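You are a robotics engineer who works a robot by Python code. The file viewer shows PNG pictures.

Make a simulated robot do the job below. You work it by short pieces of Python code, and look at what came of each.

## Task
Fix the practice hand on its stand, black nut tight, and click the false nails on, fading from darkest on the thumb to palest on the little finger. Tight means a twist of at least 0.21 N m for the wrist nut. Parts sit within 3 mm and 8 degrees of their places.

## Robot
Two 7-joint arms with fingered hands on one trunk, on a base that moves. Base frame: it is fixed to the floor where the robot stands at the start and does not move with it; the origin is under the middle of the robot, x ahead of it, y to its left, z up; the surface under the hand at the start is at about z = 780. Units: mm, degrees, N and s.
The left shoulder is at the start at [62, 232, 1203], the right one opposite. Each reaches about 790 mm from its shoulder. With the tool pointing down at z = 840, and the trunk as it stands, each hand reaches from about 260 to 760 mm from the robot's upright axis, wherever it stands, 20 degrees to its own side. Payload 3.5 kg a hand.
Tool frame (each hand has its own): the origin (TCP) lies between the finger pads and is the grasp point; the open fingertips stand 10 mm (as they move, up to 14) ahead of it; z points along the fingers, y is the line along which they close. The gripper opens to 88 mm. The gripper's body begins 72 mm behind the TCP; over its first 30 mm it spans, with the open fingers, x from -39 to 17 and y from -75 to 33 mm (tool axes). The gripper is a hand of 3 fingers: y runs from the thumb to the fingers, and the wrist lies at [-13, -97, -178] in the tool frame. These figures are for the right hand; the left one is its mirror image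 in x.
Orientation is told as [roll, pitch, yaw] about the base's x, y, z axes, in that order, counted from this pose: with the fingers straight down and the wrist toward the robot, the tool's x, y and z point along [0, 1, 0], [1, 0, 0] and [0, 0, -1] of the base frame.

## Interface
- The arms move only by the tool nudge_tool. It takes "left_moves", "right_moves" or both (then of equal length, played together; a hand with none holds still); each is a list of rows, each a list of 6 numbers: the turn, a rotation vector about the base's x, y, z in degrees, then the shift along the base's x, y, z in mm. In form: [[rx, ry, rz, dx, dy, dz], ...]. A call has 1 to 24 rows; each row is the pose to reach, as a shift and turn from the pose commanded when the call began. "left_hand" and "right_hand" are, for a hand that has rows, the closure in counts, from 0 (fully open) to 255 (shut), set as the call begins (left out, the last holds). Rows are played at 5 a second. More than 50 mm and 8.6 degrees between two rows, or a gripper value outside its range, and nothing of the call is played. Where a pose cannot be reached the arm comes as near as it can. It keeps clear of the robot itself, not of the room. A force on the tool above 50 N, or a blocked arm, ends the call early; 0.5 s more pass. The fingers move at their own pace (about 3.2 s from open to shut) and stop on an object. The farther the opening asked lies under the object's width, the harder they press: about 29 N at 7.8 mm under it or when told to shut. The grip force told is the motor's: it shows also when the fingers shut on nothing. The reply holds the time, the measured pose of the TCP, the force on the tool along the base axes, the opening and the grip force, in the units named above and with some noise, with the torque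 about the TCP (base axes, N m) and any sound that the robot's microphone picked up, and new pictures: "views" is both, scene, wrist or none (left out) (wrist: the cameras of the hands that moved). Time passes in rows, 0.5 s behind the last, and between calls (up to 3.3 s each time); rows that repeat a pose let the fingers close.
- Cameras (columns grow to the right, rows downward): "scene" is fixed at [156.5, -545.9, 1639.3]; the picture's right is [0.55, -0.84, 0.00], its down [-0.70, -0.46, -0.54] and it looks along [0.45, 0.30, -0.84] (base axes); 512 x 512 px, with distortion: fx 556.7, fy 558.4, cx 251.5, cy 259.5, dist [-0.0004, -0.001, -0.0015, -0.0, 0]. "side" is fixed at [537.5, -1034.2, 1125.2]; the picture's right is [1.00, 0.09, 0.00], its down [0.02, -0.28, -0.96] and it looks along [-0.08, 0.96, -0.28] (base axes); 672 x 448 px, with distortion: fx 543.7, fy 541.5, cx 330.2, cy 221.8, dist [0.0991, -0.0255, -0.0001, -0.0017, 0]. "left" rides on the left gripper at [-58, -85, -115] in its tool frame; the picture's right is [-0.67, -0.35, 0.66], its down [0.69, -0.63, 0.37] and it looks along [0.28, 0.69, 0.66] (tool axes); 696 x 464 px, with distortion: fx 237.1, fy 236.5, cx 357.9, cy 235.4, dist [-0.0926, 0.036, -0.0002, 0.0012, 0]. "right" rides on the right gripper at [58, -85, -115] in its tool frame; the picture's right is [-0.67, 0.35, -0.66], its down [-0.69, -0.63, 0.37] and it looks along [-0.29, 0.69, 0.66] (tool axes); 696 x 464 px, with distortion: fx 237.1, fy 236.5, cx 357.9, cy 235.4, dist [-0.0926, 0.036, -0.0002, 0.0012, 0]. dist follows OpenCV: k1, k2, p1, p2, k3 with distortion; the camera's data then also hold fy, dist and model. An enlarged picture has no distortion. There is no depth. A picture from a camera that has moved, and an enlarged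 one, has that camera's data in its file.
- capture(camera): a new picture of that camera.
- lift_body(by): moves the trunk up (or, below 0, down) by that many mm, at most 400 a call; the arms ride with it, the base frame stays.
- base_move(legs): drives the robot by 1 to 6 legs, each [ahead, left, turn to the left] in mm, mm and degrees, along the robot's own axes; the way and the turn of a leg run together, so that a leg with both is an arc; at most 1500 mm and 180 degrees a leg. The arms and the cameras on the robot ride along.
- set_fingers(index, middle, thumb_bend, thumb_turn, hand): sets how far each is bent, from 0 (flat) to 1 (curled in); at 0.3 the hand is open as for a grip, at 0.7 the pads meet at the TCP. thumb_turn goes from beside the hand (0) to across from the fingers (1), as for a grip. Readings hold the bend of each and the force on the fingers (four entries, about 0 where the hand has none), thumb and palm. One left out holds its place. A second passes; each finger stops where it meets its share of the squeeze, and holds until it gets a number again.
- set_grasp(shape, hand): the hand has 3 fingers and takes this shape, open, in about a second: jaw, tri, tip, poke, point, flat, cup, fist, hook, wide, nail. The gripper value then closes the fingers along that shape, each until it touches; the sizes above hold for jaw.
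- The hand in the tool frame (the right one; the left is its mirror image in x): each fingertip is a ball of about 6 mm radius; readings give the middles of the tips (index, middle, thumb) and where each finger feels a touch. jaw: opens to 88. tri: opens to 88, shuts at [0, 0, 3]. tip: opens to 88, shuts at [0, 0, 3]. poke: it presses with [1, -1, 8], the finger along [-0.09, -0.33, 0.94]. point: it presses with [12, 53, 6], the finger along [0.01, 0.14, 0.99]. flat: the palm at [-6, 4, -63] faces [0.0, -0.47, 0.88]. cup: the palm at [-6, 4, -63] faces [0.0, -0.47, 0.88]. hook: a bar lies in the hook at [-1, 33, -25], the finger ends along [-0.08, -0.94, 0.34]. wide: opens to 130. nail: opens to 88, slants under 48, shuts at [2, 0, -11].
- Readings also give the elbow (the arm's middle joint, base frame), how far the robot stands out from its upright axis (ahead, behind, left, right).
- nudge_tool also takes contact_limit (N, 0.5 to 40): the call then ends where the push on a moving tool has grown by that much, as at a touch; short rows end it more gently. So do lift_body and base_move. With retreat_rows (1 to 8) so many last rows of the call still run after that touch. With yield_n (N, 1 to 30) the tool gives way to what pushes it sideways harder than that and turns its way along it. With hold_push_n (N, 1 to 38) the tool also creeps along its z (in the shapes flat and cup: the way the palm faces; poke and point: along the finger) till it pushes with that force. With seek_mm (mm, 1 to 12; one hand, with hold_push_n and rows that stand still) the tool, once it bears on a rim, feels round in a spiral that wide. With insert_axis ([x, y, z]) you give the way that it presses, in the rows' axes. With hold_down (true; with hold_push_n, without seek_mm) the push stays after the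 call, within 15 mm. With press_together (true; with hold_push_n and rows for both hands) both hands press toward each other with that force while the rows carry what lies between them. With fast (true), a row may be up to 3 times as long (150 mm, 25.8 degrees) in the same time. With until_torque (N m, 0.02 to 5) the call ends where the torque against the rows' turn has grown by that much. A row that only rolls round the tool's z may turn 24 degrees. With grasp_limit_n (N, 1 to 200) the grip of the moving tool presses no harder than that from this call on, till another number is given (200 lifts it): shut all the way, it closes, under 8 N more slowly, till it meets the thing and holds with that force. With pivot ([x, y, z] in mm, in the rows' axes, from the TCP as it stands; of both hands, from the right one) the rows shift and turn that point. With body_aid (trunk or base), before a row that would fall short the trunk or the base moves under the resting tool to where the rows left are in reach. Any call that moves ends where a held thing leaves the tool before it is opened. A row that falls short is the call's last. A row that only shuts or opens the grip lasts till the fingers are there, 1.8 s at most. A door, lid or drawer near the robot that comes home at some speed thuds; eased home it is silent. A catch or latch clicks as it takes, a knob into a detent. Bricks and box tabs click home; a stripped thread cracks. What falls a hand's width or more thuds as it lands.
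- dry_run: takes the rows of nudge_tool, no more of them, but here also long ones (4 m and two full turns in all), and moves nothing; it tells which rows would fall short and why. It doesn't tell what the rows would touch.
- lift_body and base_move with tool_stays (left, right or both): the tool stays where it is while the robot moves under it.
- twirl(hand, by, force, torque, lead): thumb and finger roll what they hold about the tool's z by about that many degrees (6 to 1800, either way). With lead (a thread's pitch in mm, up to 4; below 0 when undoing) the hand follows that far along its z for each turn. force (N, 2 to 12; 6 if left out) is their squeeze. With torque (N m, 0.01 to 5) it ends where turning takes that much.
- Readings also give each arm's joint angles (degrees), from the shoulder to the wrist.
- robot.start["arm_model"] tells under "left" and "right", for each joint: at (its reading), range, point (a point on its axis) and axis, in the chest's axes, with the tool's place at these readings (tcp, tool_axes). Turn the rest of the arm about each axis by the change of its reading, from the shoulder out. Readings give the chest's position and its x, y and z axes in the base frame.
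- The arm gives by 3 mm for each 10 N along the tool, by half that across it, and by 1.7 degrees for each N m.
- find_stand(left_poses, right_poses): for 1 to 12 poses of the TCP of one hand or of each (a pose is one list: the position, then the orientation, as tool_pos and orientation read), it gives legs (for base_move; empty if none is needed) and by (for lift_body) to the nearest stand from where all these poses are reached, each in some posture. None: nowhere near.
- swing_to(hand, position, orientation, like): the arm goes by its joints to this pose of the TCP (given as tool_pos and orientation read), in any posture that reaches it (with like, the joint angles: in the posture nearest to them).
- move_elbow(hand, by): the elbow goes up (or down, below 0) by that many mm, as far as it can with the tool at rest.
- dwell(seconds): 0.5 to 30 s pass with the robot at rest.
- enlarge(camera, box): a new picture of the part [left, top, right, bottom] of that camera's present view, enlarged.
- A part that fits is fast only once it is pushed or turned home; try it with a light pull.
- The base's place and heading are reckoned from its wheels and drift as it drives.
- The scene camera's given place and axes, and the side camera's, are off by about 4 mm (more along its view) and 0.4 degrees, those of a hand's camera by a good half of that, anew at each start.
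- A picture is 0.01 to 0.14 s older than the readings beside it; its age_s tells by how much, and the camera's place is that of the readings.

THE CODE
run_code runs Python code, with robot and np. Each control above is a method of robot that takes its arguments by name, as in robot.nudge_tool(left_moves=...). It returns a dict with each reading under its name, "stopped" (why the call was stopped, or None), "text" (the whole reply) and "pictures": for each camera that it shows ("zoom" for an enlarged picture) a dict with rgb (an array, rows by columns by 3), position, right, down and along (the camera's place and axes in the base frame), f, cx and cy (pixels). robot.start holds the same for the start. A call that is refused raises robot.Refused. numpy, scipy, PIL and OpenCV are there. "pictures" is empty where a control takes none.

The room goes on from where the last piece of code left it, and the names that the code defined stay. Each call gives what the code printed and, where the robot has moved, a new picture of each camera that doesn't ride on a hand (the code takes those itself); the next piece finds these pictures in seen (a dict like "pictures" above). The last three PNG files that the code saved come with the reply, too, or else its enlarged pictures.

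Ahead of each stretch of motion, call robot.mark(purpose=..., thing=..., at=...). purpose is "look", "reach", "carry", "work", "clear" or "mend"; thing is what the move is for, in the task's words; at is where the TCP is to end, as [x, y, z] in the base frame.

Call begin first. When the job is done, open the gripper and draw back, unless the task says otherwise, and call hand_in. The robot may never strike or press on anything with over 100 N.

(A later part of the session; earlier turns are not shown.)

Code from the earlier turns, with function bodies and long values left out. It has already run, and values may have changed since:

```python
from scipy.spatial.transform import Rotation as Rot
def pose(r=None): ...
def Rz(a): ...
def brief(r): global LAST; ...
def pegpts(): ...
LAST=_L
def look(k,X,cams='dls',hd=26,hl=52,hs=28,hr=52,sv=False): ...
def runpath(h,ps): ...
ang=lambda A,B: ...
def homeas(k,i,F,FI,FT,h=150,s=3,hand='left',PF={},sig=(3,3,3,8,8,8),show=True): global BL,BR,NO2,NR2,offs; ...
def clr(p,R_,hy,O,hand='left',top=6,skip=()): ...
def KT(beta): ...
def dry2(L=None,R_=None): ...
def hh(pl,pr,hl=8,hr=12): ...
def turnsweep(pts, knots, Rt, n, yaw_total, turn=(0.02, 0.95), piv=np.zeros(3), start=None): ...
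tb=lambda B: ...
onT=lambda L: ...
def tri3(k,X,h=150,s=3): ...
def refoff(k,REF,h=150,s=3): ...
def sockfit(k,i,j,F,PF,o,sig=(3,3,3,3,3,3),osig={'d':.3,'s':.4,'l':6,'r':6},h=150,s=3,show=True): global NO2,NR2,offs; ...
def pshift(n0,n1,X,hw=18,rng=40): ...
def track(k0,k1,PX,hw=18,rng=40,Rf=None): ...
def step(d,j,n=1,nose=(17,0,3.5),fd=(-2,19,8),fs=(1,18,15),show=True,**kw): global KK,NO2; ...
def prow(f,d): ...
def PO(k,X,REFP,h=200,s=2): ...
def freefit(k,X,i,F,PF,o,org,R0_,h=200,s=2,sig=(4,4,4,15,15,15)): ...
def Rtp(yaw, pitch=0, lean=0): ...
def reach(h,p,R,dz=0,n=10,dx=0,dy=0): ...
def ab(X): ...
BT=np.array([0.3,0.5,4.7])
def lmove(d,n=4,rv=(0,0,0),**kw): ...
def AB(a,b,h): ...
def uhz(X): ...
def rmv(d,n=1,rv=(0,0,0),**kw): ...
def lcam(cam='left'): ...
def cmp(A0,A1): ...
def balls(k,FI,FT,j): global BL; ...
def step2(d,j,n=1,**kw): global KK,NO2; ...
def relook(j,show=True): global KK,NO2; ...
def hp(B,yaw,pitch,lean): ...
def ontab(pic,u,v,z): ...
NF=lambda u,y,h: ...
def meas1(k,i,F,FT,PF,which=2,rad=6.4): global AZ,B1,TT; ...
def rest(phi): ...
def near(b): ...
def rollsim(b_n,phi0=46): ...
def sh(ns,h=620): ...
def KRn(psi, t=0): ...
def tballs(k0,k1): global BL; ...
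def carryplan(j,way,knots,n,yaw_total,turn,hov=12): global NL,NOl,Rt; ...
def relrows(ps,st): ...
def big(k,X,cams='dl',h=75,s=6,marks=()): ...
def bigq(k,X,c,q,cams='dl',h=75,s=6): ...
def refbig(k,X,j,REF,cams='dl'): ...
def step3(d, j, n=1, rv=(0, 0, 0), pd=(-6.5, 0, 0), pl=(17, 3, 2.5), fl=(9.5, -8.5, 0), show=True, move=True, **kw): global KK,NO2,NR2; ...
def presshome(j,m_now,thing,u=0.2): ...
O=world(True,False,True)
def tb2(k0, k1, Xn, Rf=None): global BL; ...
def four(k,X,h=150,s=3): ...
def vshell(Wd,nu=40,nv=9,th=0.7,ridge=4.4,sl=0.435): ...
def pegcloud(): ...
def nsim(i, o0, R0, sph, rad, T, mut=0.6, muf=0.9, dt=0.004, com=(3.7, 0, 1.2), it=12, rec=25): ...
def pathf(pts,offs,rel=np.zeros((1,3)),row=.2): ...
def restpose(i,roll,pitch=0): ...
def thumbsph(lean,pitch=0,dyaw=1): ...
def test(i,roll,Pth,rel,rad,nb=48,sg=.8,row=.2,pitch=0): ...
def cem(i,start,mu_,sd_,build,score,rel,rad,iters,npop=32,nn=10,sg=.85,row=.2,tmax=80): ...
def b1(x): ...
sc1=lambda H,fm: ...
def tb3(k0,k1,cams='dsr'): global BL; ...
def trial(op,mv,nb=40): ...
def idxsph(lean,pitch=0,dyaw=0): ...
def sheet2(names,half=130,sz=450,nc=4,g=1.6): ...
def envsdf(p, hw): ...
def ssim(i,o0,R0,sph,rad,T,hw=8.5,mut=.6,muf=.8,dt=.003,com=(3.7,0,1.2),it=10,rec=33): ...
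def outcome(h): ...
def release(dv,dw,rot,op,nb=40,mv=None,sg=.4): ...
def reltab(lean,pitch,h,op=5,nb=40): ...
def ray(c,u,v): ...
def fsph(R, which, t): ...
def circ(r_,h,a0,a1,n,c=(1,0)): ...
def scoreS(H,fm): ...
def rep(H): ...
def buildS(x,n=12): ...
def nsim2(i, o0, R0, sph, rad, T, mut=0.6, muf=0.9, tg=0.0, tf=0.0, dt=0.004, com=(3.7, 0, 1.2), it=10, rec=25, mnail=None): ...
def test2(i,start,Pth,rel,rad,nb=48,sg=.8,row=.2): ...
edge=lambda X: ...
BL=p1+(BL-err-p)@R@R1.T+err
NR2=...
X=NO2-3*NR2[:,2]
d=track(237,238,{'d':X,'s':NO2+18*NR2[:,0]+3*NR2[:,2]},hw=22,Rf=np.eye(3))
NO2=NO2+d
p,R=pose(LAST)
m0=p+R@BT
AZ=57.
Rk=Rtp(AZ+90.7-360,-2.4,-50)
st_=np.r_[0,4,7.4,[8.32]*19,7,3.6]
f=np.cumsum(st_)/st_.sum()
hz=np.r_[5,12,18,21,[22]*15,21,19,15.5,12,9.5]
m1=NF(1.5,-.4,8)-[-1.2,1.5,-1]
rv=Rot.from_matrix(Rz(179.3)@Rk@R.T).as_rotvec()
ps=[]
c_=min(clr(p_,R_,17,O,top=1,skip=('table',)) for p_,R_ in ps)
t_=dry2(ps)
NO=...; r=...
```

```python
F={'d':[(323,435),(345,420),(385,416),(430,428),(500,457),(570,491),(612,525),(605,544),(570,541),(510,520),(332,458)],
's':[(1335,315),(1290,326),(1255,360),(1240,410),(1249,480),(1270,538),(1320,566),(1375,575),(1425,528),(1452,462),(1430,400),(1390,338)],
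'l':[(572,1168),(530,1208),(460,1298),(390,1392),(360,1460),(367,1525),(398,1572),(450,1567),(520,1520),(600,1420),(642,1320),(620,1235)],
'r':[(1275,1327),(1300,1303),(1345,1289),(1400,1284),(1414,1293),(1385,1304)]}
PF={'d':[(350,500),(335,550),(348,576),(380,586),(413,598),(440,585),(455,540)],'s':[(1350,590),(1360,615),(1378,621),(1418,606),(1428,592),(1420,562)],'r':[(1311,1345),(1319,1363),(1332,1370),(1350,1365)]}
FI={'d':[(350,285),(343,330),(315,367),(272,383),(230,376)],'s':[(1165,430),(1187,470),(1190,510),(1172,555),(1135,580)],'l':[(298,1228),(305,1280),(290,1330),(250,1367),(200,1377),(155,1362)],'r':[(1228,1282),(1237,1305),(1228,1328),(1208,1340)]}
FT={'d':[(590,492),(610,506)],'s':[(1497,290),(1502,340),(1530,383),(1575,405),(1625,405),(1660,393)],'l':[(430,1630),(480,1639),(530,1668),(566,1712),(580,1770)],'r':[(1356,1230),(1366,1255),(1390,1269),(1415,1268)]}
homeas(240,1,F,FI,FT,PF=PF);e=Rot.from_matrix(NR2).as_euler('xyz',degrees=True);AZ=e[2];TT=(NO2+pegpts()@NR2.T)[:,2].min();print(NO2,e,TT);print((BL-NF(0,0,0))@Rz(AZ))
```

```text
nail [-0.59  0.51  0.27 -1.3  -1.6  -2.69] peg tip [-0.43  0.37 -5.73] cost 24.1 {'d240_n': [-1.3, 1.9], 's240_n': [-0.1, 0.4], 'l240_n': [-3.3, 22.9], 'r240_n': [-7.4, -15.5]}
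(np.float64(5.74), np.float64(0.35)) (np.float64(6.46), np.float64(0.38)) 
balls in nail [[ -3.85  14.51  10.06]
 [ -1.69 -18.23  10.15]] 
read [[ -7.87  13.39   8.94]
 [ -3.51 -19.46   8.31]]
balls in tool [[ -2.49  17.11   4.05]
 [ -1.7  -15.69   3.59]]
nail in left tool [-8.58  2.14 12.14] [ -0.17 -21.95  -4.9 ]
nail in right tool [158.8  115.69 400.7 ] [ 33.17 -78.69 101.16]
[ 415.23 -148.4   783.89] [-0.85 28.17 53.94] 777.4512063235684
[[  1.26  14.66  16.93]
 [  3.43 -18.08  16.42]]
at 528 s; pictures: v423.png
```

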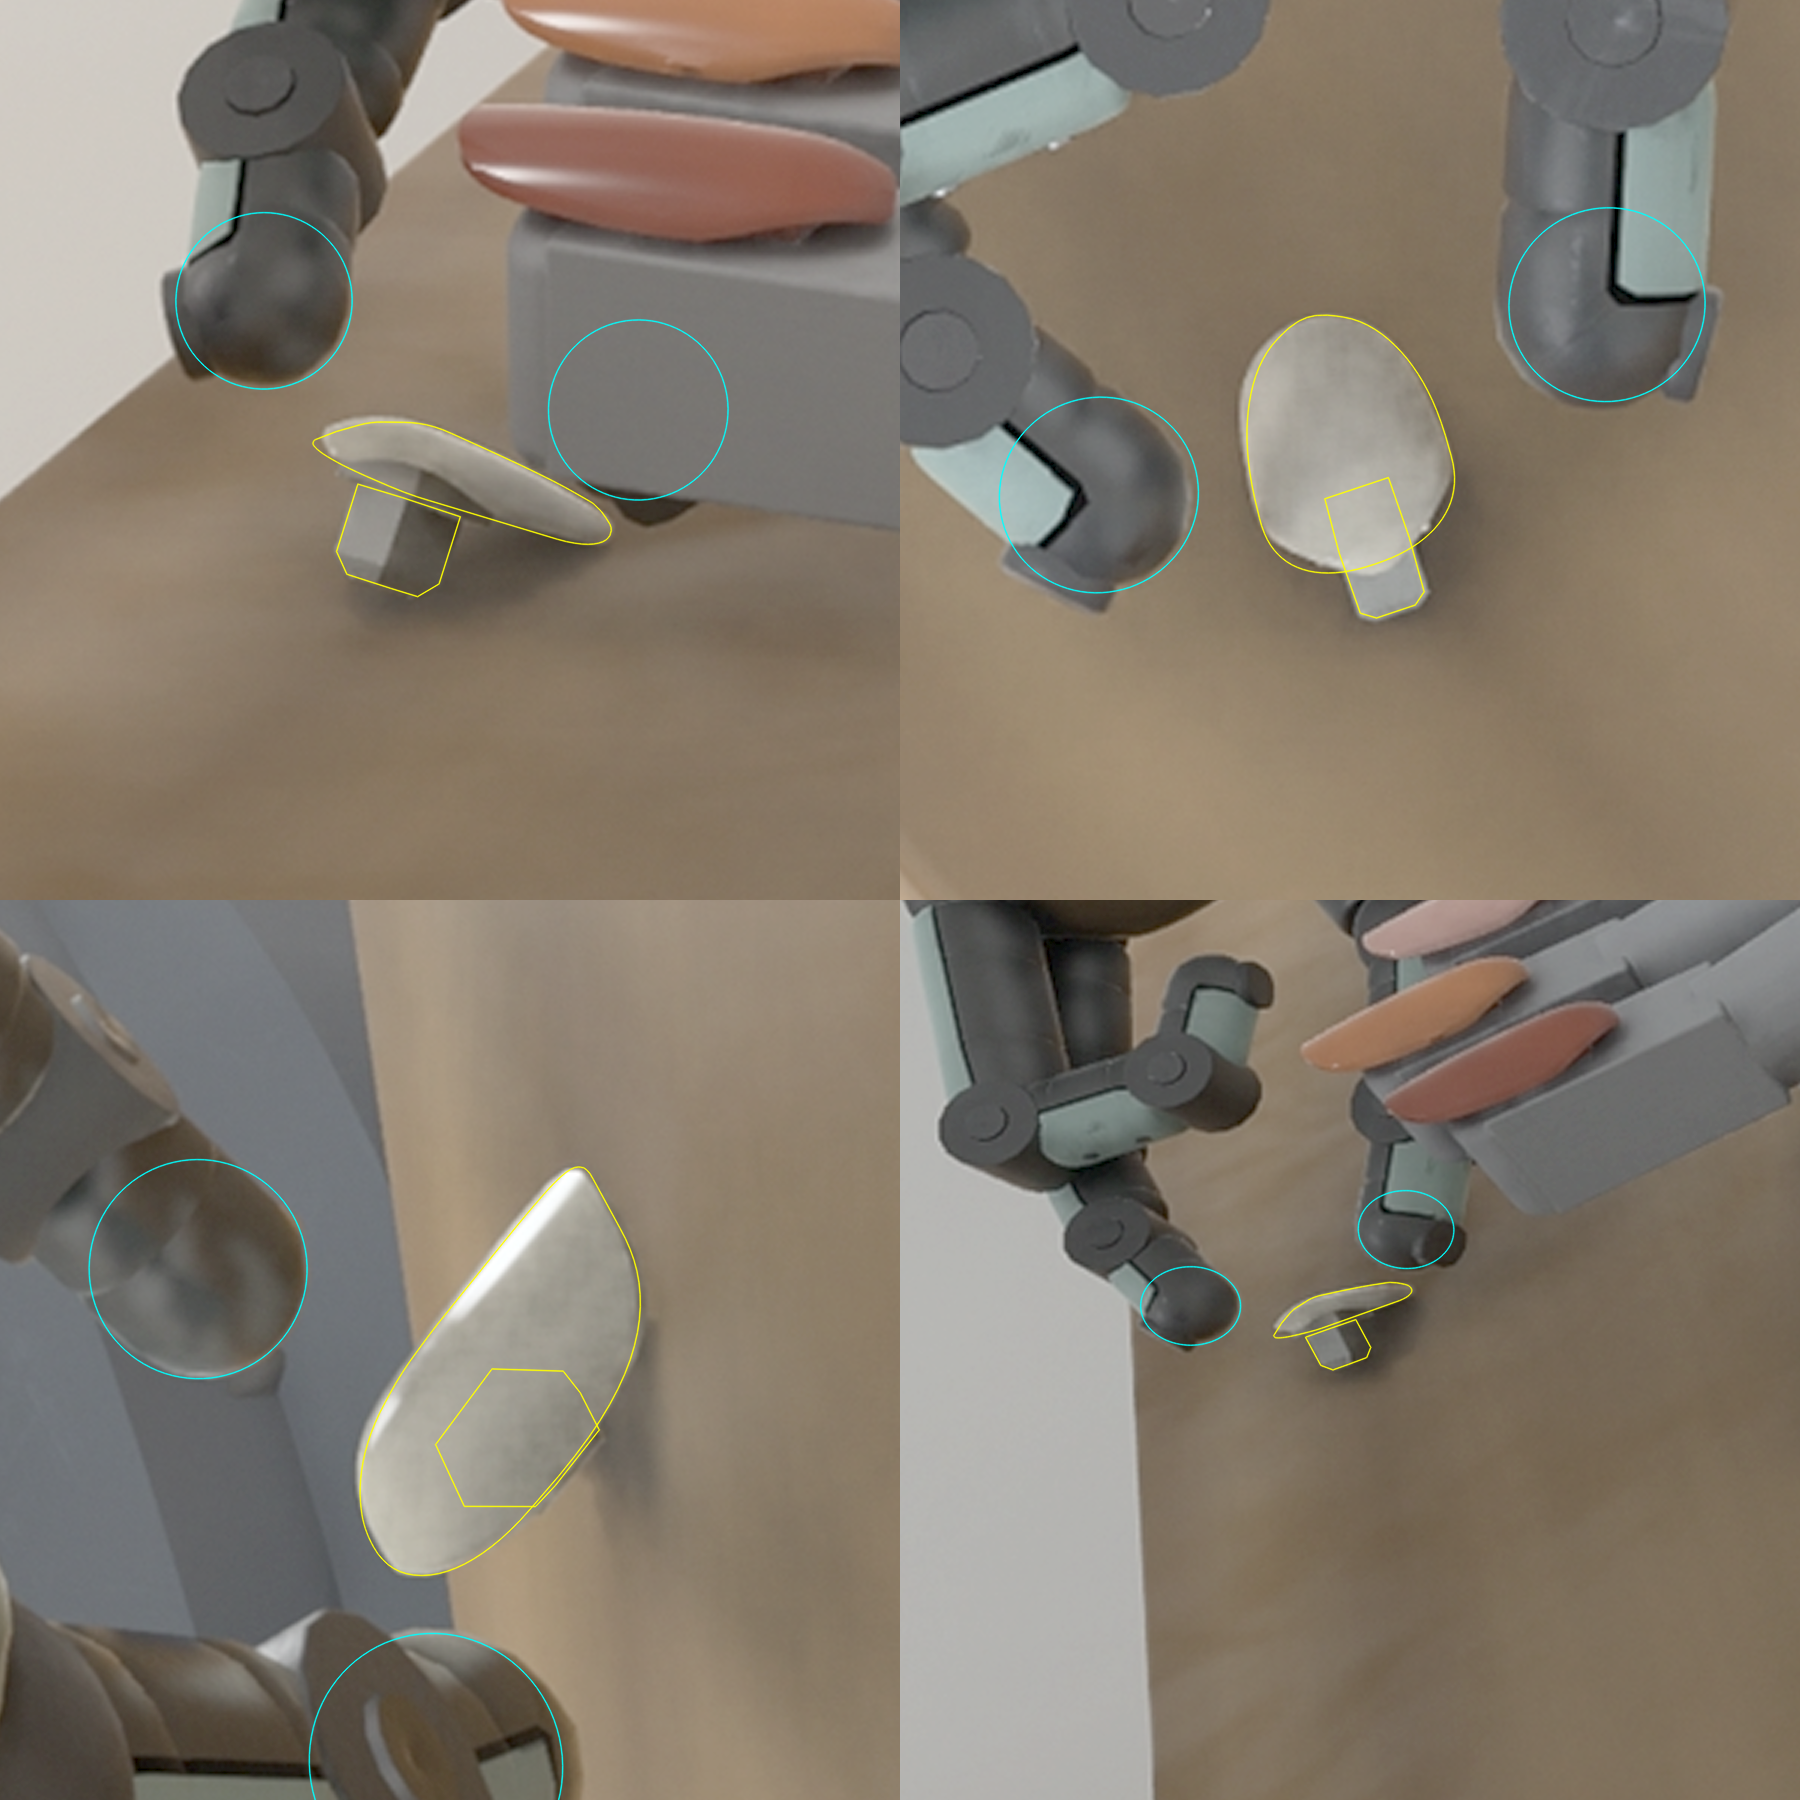

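```python
r=lmove(Rz(AZ)@[-1.6,1.3,-7.3],4,rv=(0,0,-3.2),left_hand=203,grasp_limit_n=1.6);print(r['chest position'])
NO=NF(3,0,7);look(241,NO,'dlsr');four(241,NO)
```

```text
t: 529.4 | tool_pos: [418.1, -148.7, 790.8] | orientation: [49.8, -2.7, 144.8] | wrist_force: [-0.5, -0.6, -0.2] | ft_torque: [-0.01, 0.02, -0.04] | finger_gap: 15.6 | gripper_force: 0.1 | finger forces: [0.1, 0.0, 0.0, 0.0, 0.0, 0.0] | fingertips: [[-0.4, 14.7, 4.3], [7.5, -3.0, -40.4], [0.0, -16.0, 3.0]] | joint angles: [52.4, 49.7, -85.6, 62.0, -94.5, 119.1, -65.5]
[29.3, -318.4, 1223.5]
at 529 s; pictures: scene, side, v424.png
```

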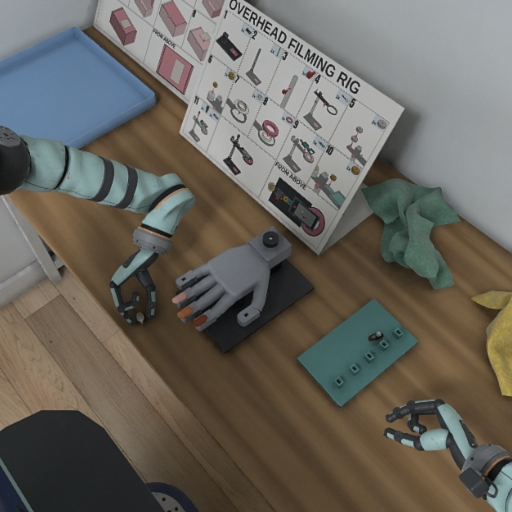

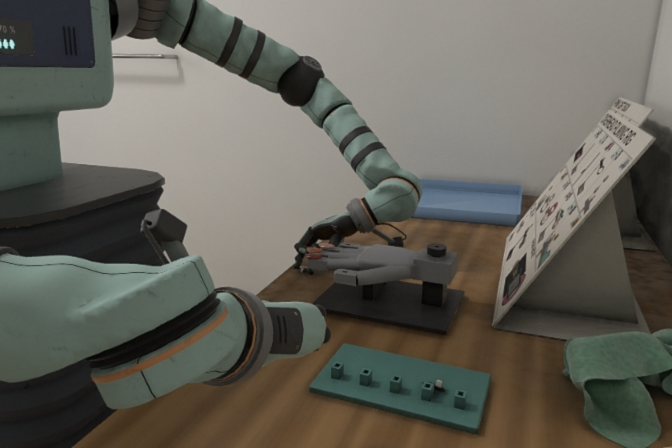

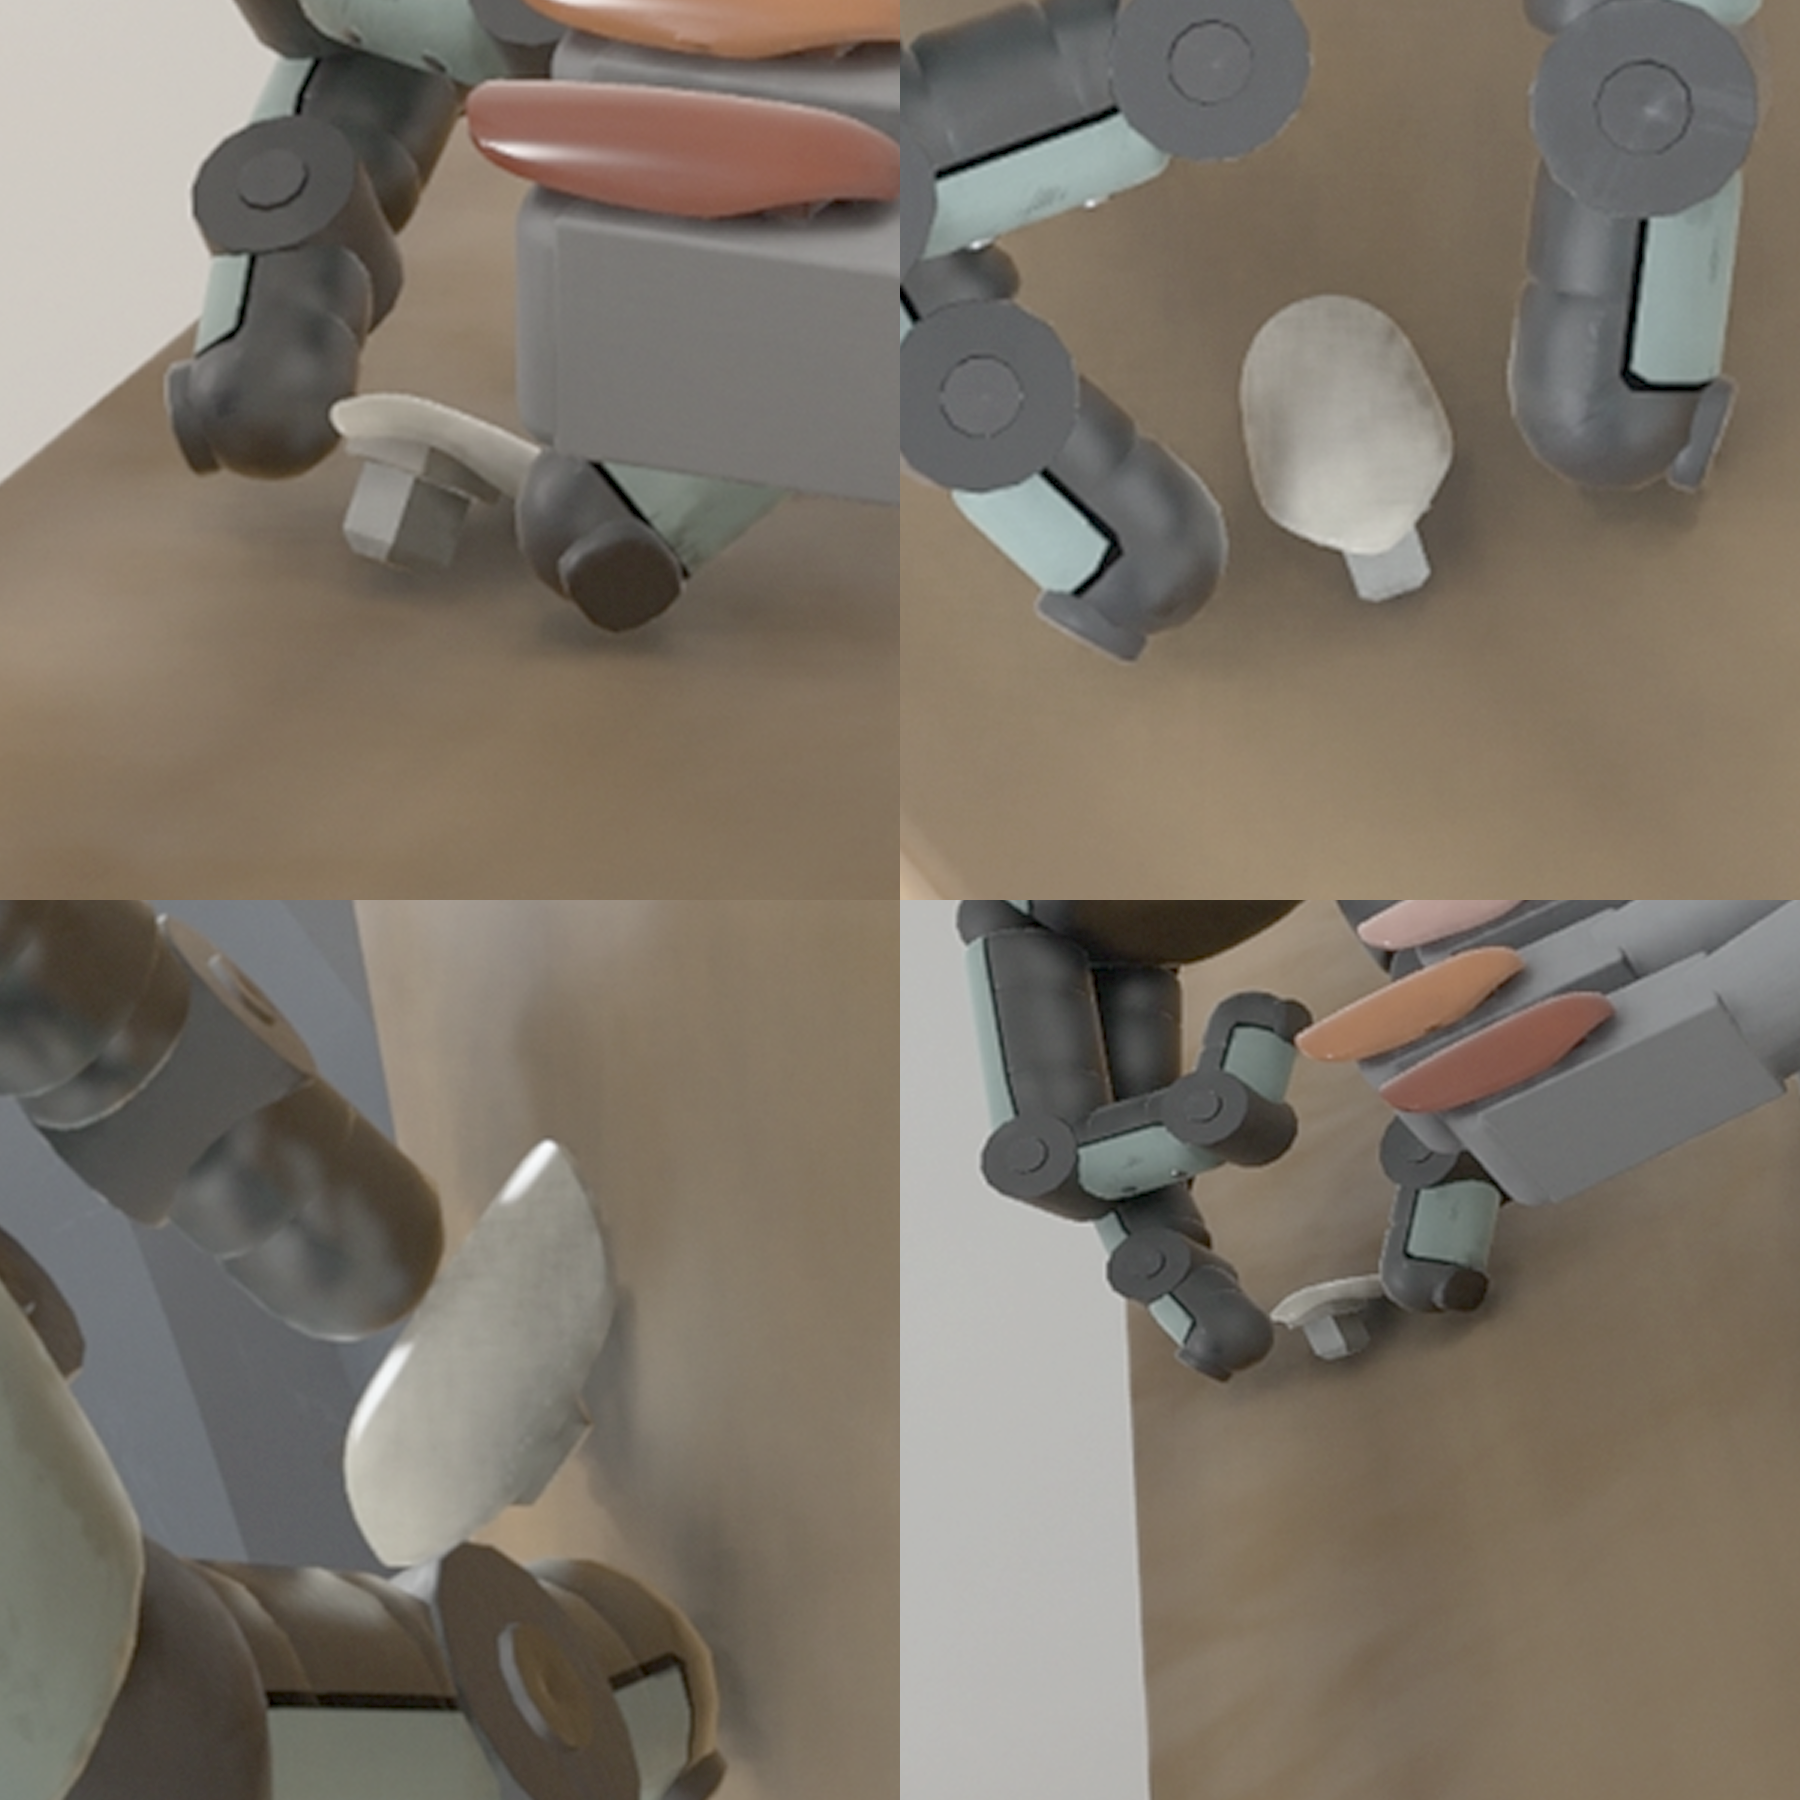

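```python
F={'d':[(331,412),(353,397),(393,393),(438,405),(508,434),(340,434),(490,485)],
's':[(1336,294),(1291,305),(1256,339),(1241,389),(1250,459),(1271,517),(1321,545),(1376,554),(1426,507),(1453,441),(1431,379),(1391,317)],
'l':[(549,1140),(510,1180),(440,1280),(375,1380),(346,1450),(353,1515),(384,1564),(440,1556),(505,1508),(580,1395),(614,1295),(596,1205)],
'r':[(1273,1316),(1297,1292),(1342,1278),(1378,1274)]}
PF={'d':[(357,478),(342,528),(355,553),(388,563),(421,575),(448,562),(463,517)],'s':[(1351,569),(1361,594),(1379,600),(1420,586),(1430,571),(1421,541)],'r':[(1308,1335),(1316,1353),(1329,1360),(1350,1355)],'l':[(530,1503),(560,1465),(590,1424)]}
FI={'d':[(358,370),(330,448),(305,472),(270,479),(230,470)],'s':[(1198,478),(1222,515),(1228,555),(1212,598),(1172,628)],'l':[(436,1195),(443,1245),(428,1295),(388,1330),(340,1341),(295,1327)],'r':[(1264,1313),(1273,1336),(1264,1358),(1244,1370)]}
FT={'d':[(530,468),(516,510),(521,552),(545,586),(562,597)],'s':[(1508,375),(1515,425),(1543,466),(1588,487),(1635,488),(1665,479)],'l':[(570,1560),(620,1571),(665,1600),(700,1642),(715,1700)],'r':[(1381,1272),(1390,1298),(1412,1311),(1438,1312)]}
homeas(241,1,F,FI,FT,PF=PF);e=Rot.from_matrix(NR2).as_euler('xyz',degrees=True);AZ=e[2];TT=(NO2+pegpts()@NR2.T)[:,2].min();print(NO2,e,TT);print((BL-NF(0,0,0))@Rz(AZ))
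```

```text
nail [ 0.26 -0.01 -0.06  0.16  0.3   1.02] peg tip [ 0.22  0.01 -6.06] cost 28.1 {'d241_n': [-2.2, 1.4], 's241_n': [0.4, 0.4], 'l241_n': [0.4, 16.1], 'r241_n': [-7.4, -15.5]}
(np.float64(5.74), np.float64(0.63)) (np.float64(6.43), np.float64(0.55)) 
balls in nail [[ -0.52  14.22   2.3 ]
 [  0.25 -16.84   1.26]] 
read [[ -2.51  13.07   0.37]
 [ -1.92 -17.65   0.33]]
balls in tool [[ -1.18  15.9    4.32]
 [ -1.31 -15.18   3.87]]
nail in left tool [-2.06  1.59  5.75] [ -2.39 -21.39  -1.38]
nail in right tool [158.87 115.9  400.9 ] [ 32.37 -78.88 102.11]
[ 415.35 -148.24  783.72] [-0.14 28.48 55.1 ] 777.2964742875041
[[  0.62  14.23   8.66]
 [  0.84 -16.84   7.45]]
at 529 s; pictures: v425.png
```

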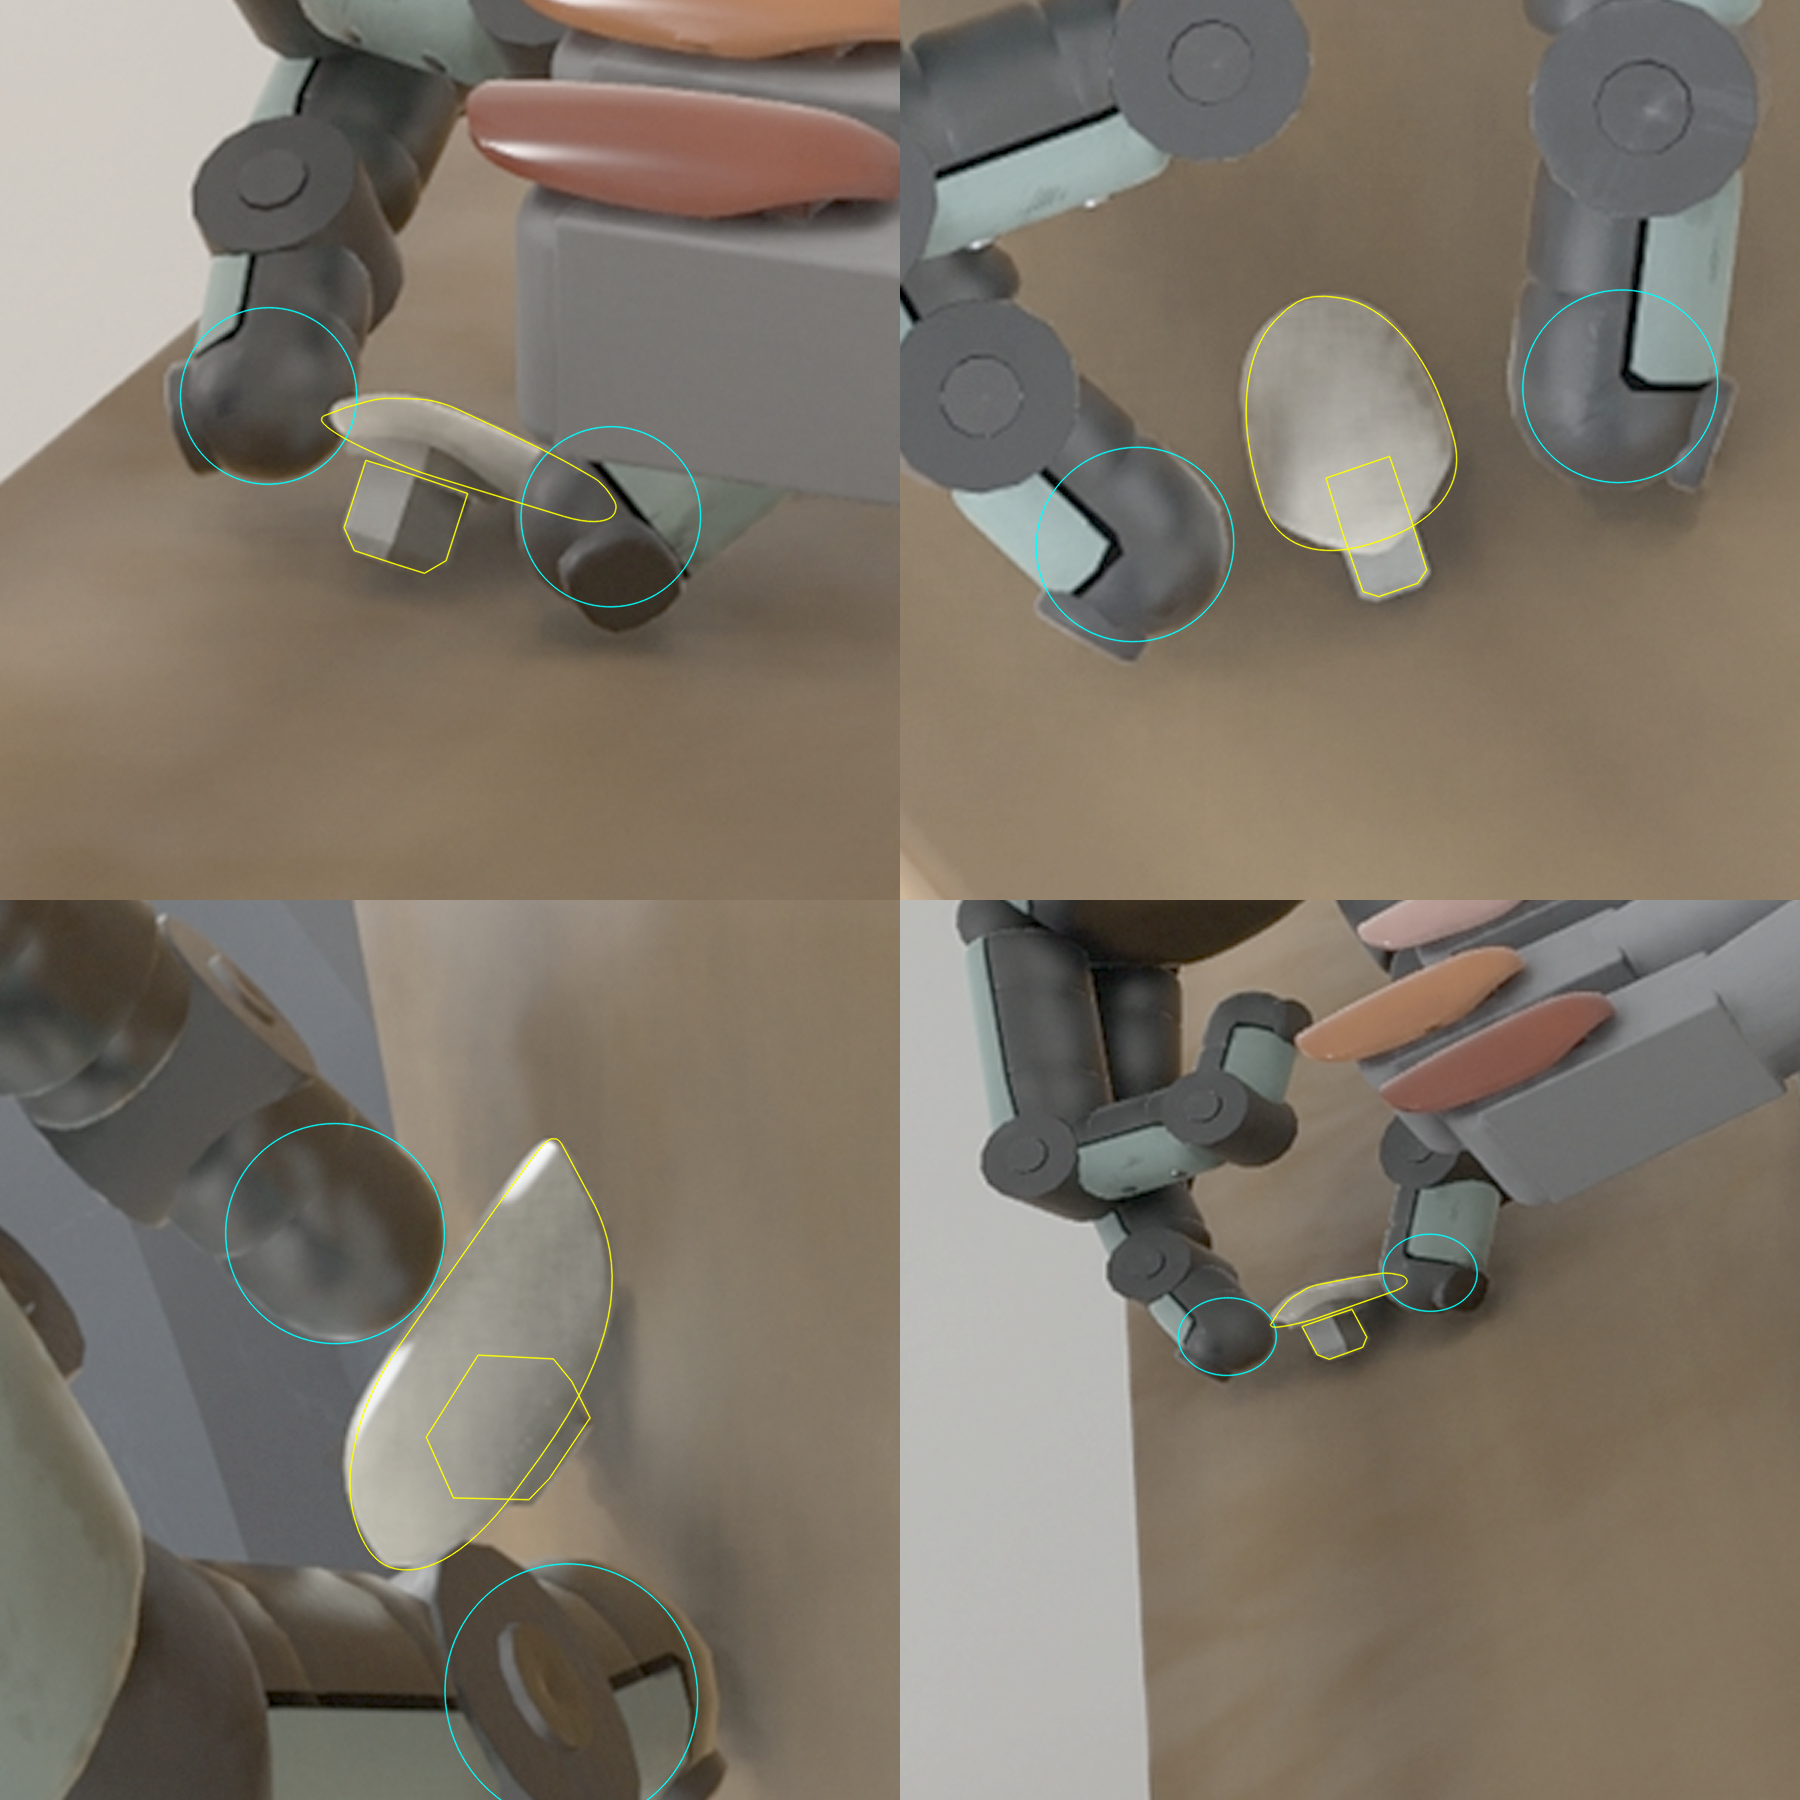

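```python
r=lmove(Rz(AZ)@[0,.85,.5],2,rv=Rz(AZ)@[-1.8,0,0],left_hand=213,grasp_limit_n=1.6);print(r['chest position'])
look(242,NO,'dlsr');tb3(241,242,'ds');four(242,NO)
```

```text
t: 530.2 | tool_pos: [416.9, -148.5, 790.4] | orientation: [50.0, -0.8, 144.7] | wrist_force: [-0.4, -0.4, -0.5] | ft_torque: [-0.01, 0.02, 0.03] | finger_gap: 11.9 | gripper_force: 0.2 | finger forces: [0.1, 0.0, 0.0, 0.1, 0.1, 0.0] | fingertips: [[0.0, 13.6, 4.0], [7.5, -3.0, -40.4], [-1.8, -13.7, 3.4]] | joint angles: [51.6, 51.1, -84.4, 64.3, -94.2, 117.0, -64.7]
[29.2, -318.4, 1223.5]
[('d', [2.2, 1.6], 0.99), ('s', [3.0, -0.1], 0.99)] shift [-0.   -0.55 -0.25] res 0.25
[('d', [-12.0, -8.4], 0.98), ('s', [-17.5, 3.7], 0.96)] shift [-0.03  3.25  0.97] res 0.26
nail [[ -0.41  13.67   2.08]
 [ -0.24 -13.59   2.1 ]] 
NF [[  0.62  13.68   8.42]
 [  0.81 -13.59   8.41]]
at 530 s; pictures: scene, side, v426.png
```

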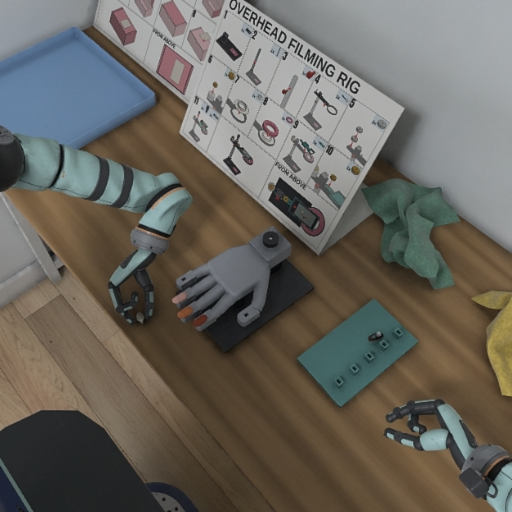

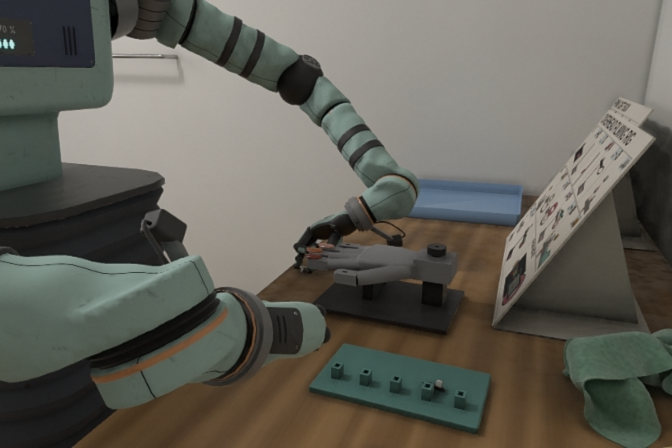

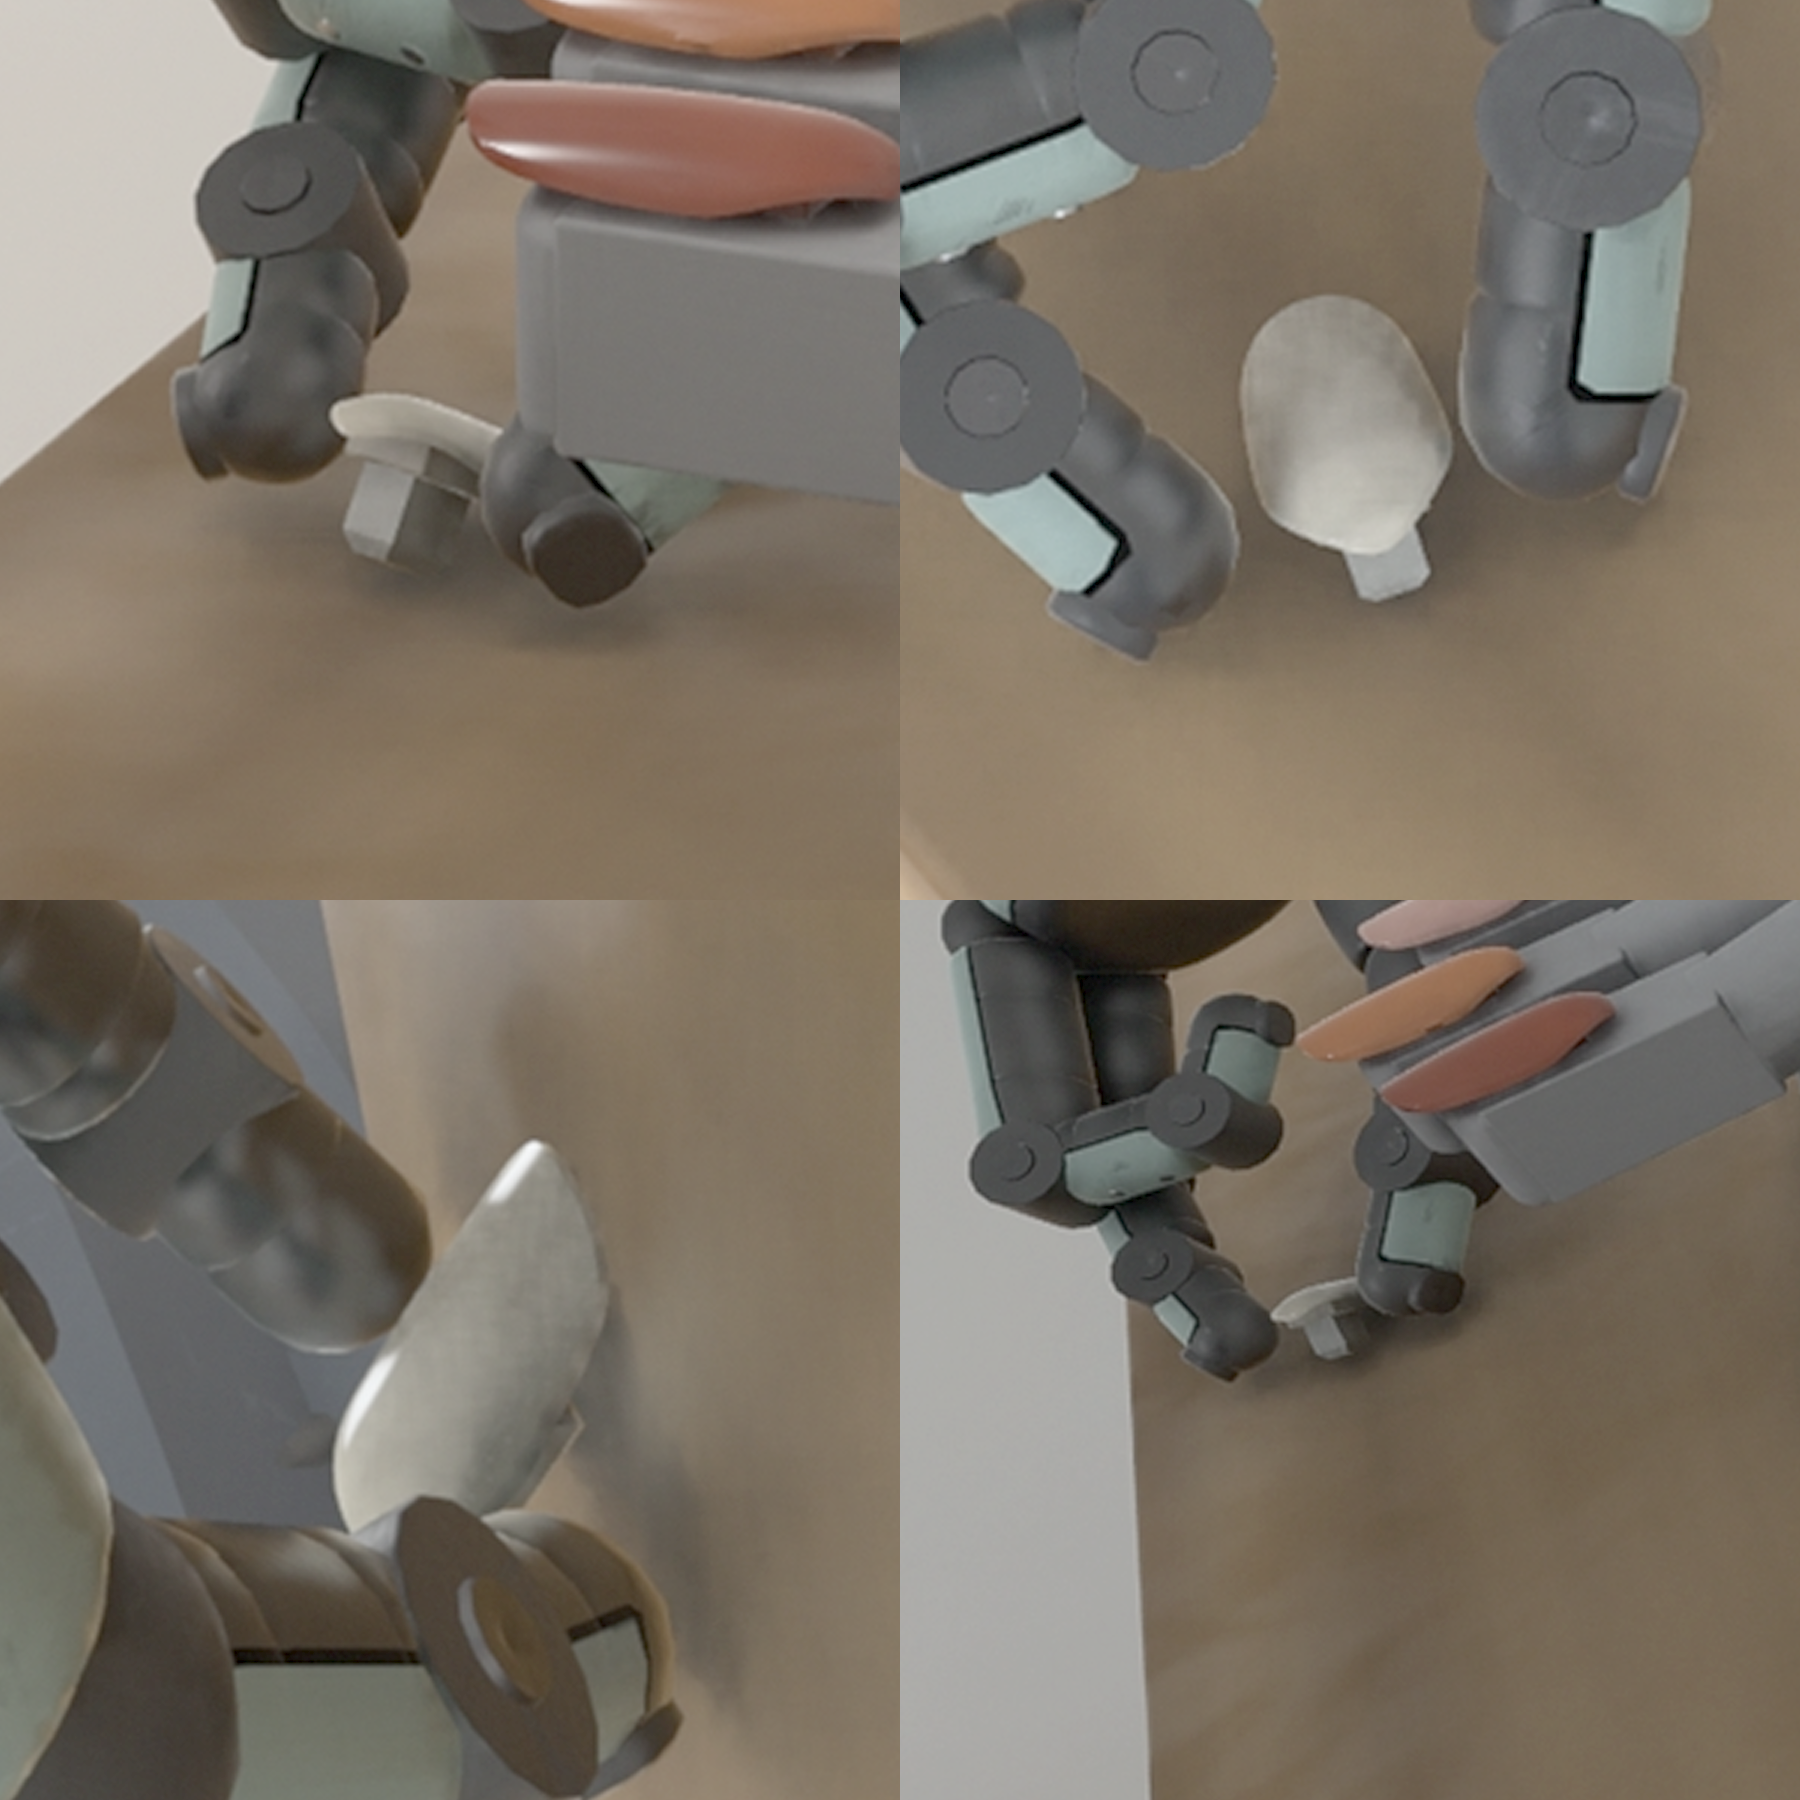

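```python
r=robot.nudge_tool(left_moves=[[0]*6],left_hand=225,grasp_limit_n=1.6);brief(r)
look(243,NO,'dlsr');tb3(242,243,'ds');four(243,NO)
```

```text
t: 530.9 | tool_pos: [416.6, -148.3, 790.8] | orientation: [50.0, -0.9, 144.7] | wrist_force: [-0.8, -0.8, -0.1] | mean force: [-0.2, -0.13, -0.08] | ft_torque: [0.0, 0.01, 0.03] | finger_gap: 10.1 | gripper_force: 0.1 | finger forces: [0.0, 0.1, 0.1, 0.0, 0.1, 0.0] | fingertips: [[-0.2, 11.2, 3.6], [7.5, -3.0, -40.4], [-0.1, -12.1, 1.8]] | joint angles: [51.6, 51.2, -84.3, 64.5, -94.2, 116.9, -64.6]
[('d', [4.0, 0.5], 0.99), ('s', [6.8, -2.9], 0.99)] shift [-0.09 -1.31  0.27] res 0.36
[('d', [-10.1, -7.7], 0.95), ('s', [-14.4, 1.4], 0.95)] shift [0.07 2.65 1.01] res 0.42
nail [[ -0.61  12.36   2.27]
 [ -0.66 -10.95   3.03]] 
NF [[  0.53  12.37   8.69]
 [  0.88 -10.94   9.42]]
at 531 s; pictures: scene, side, v427.png
```

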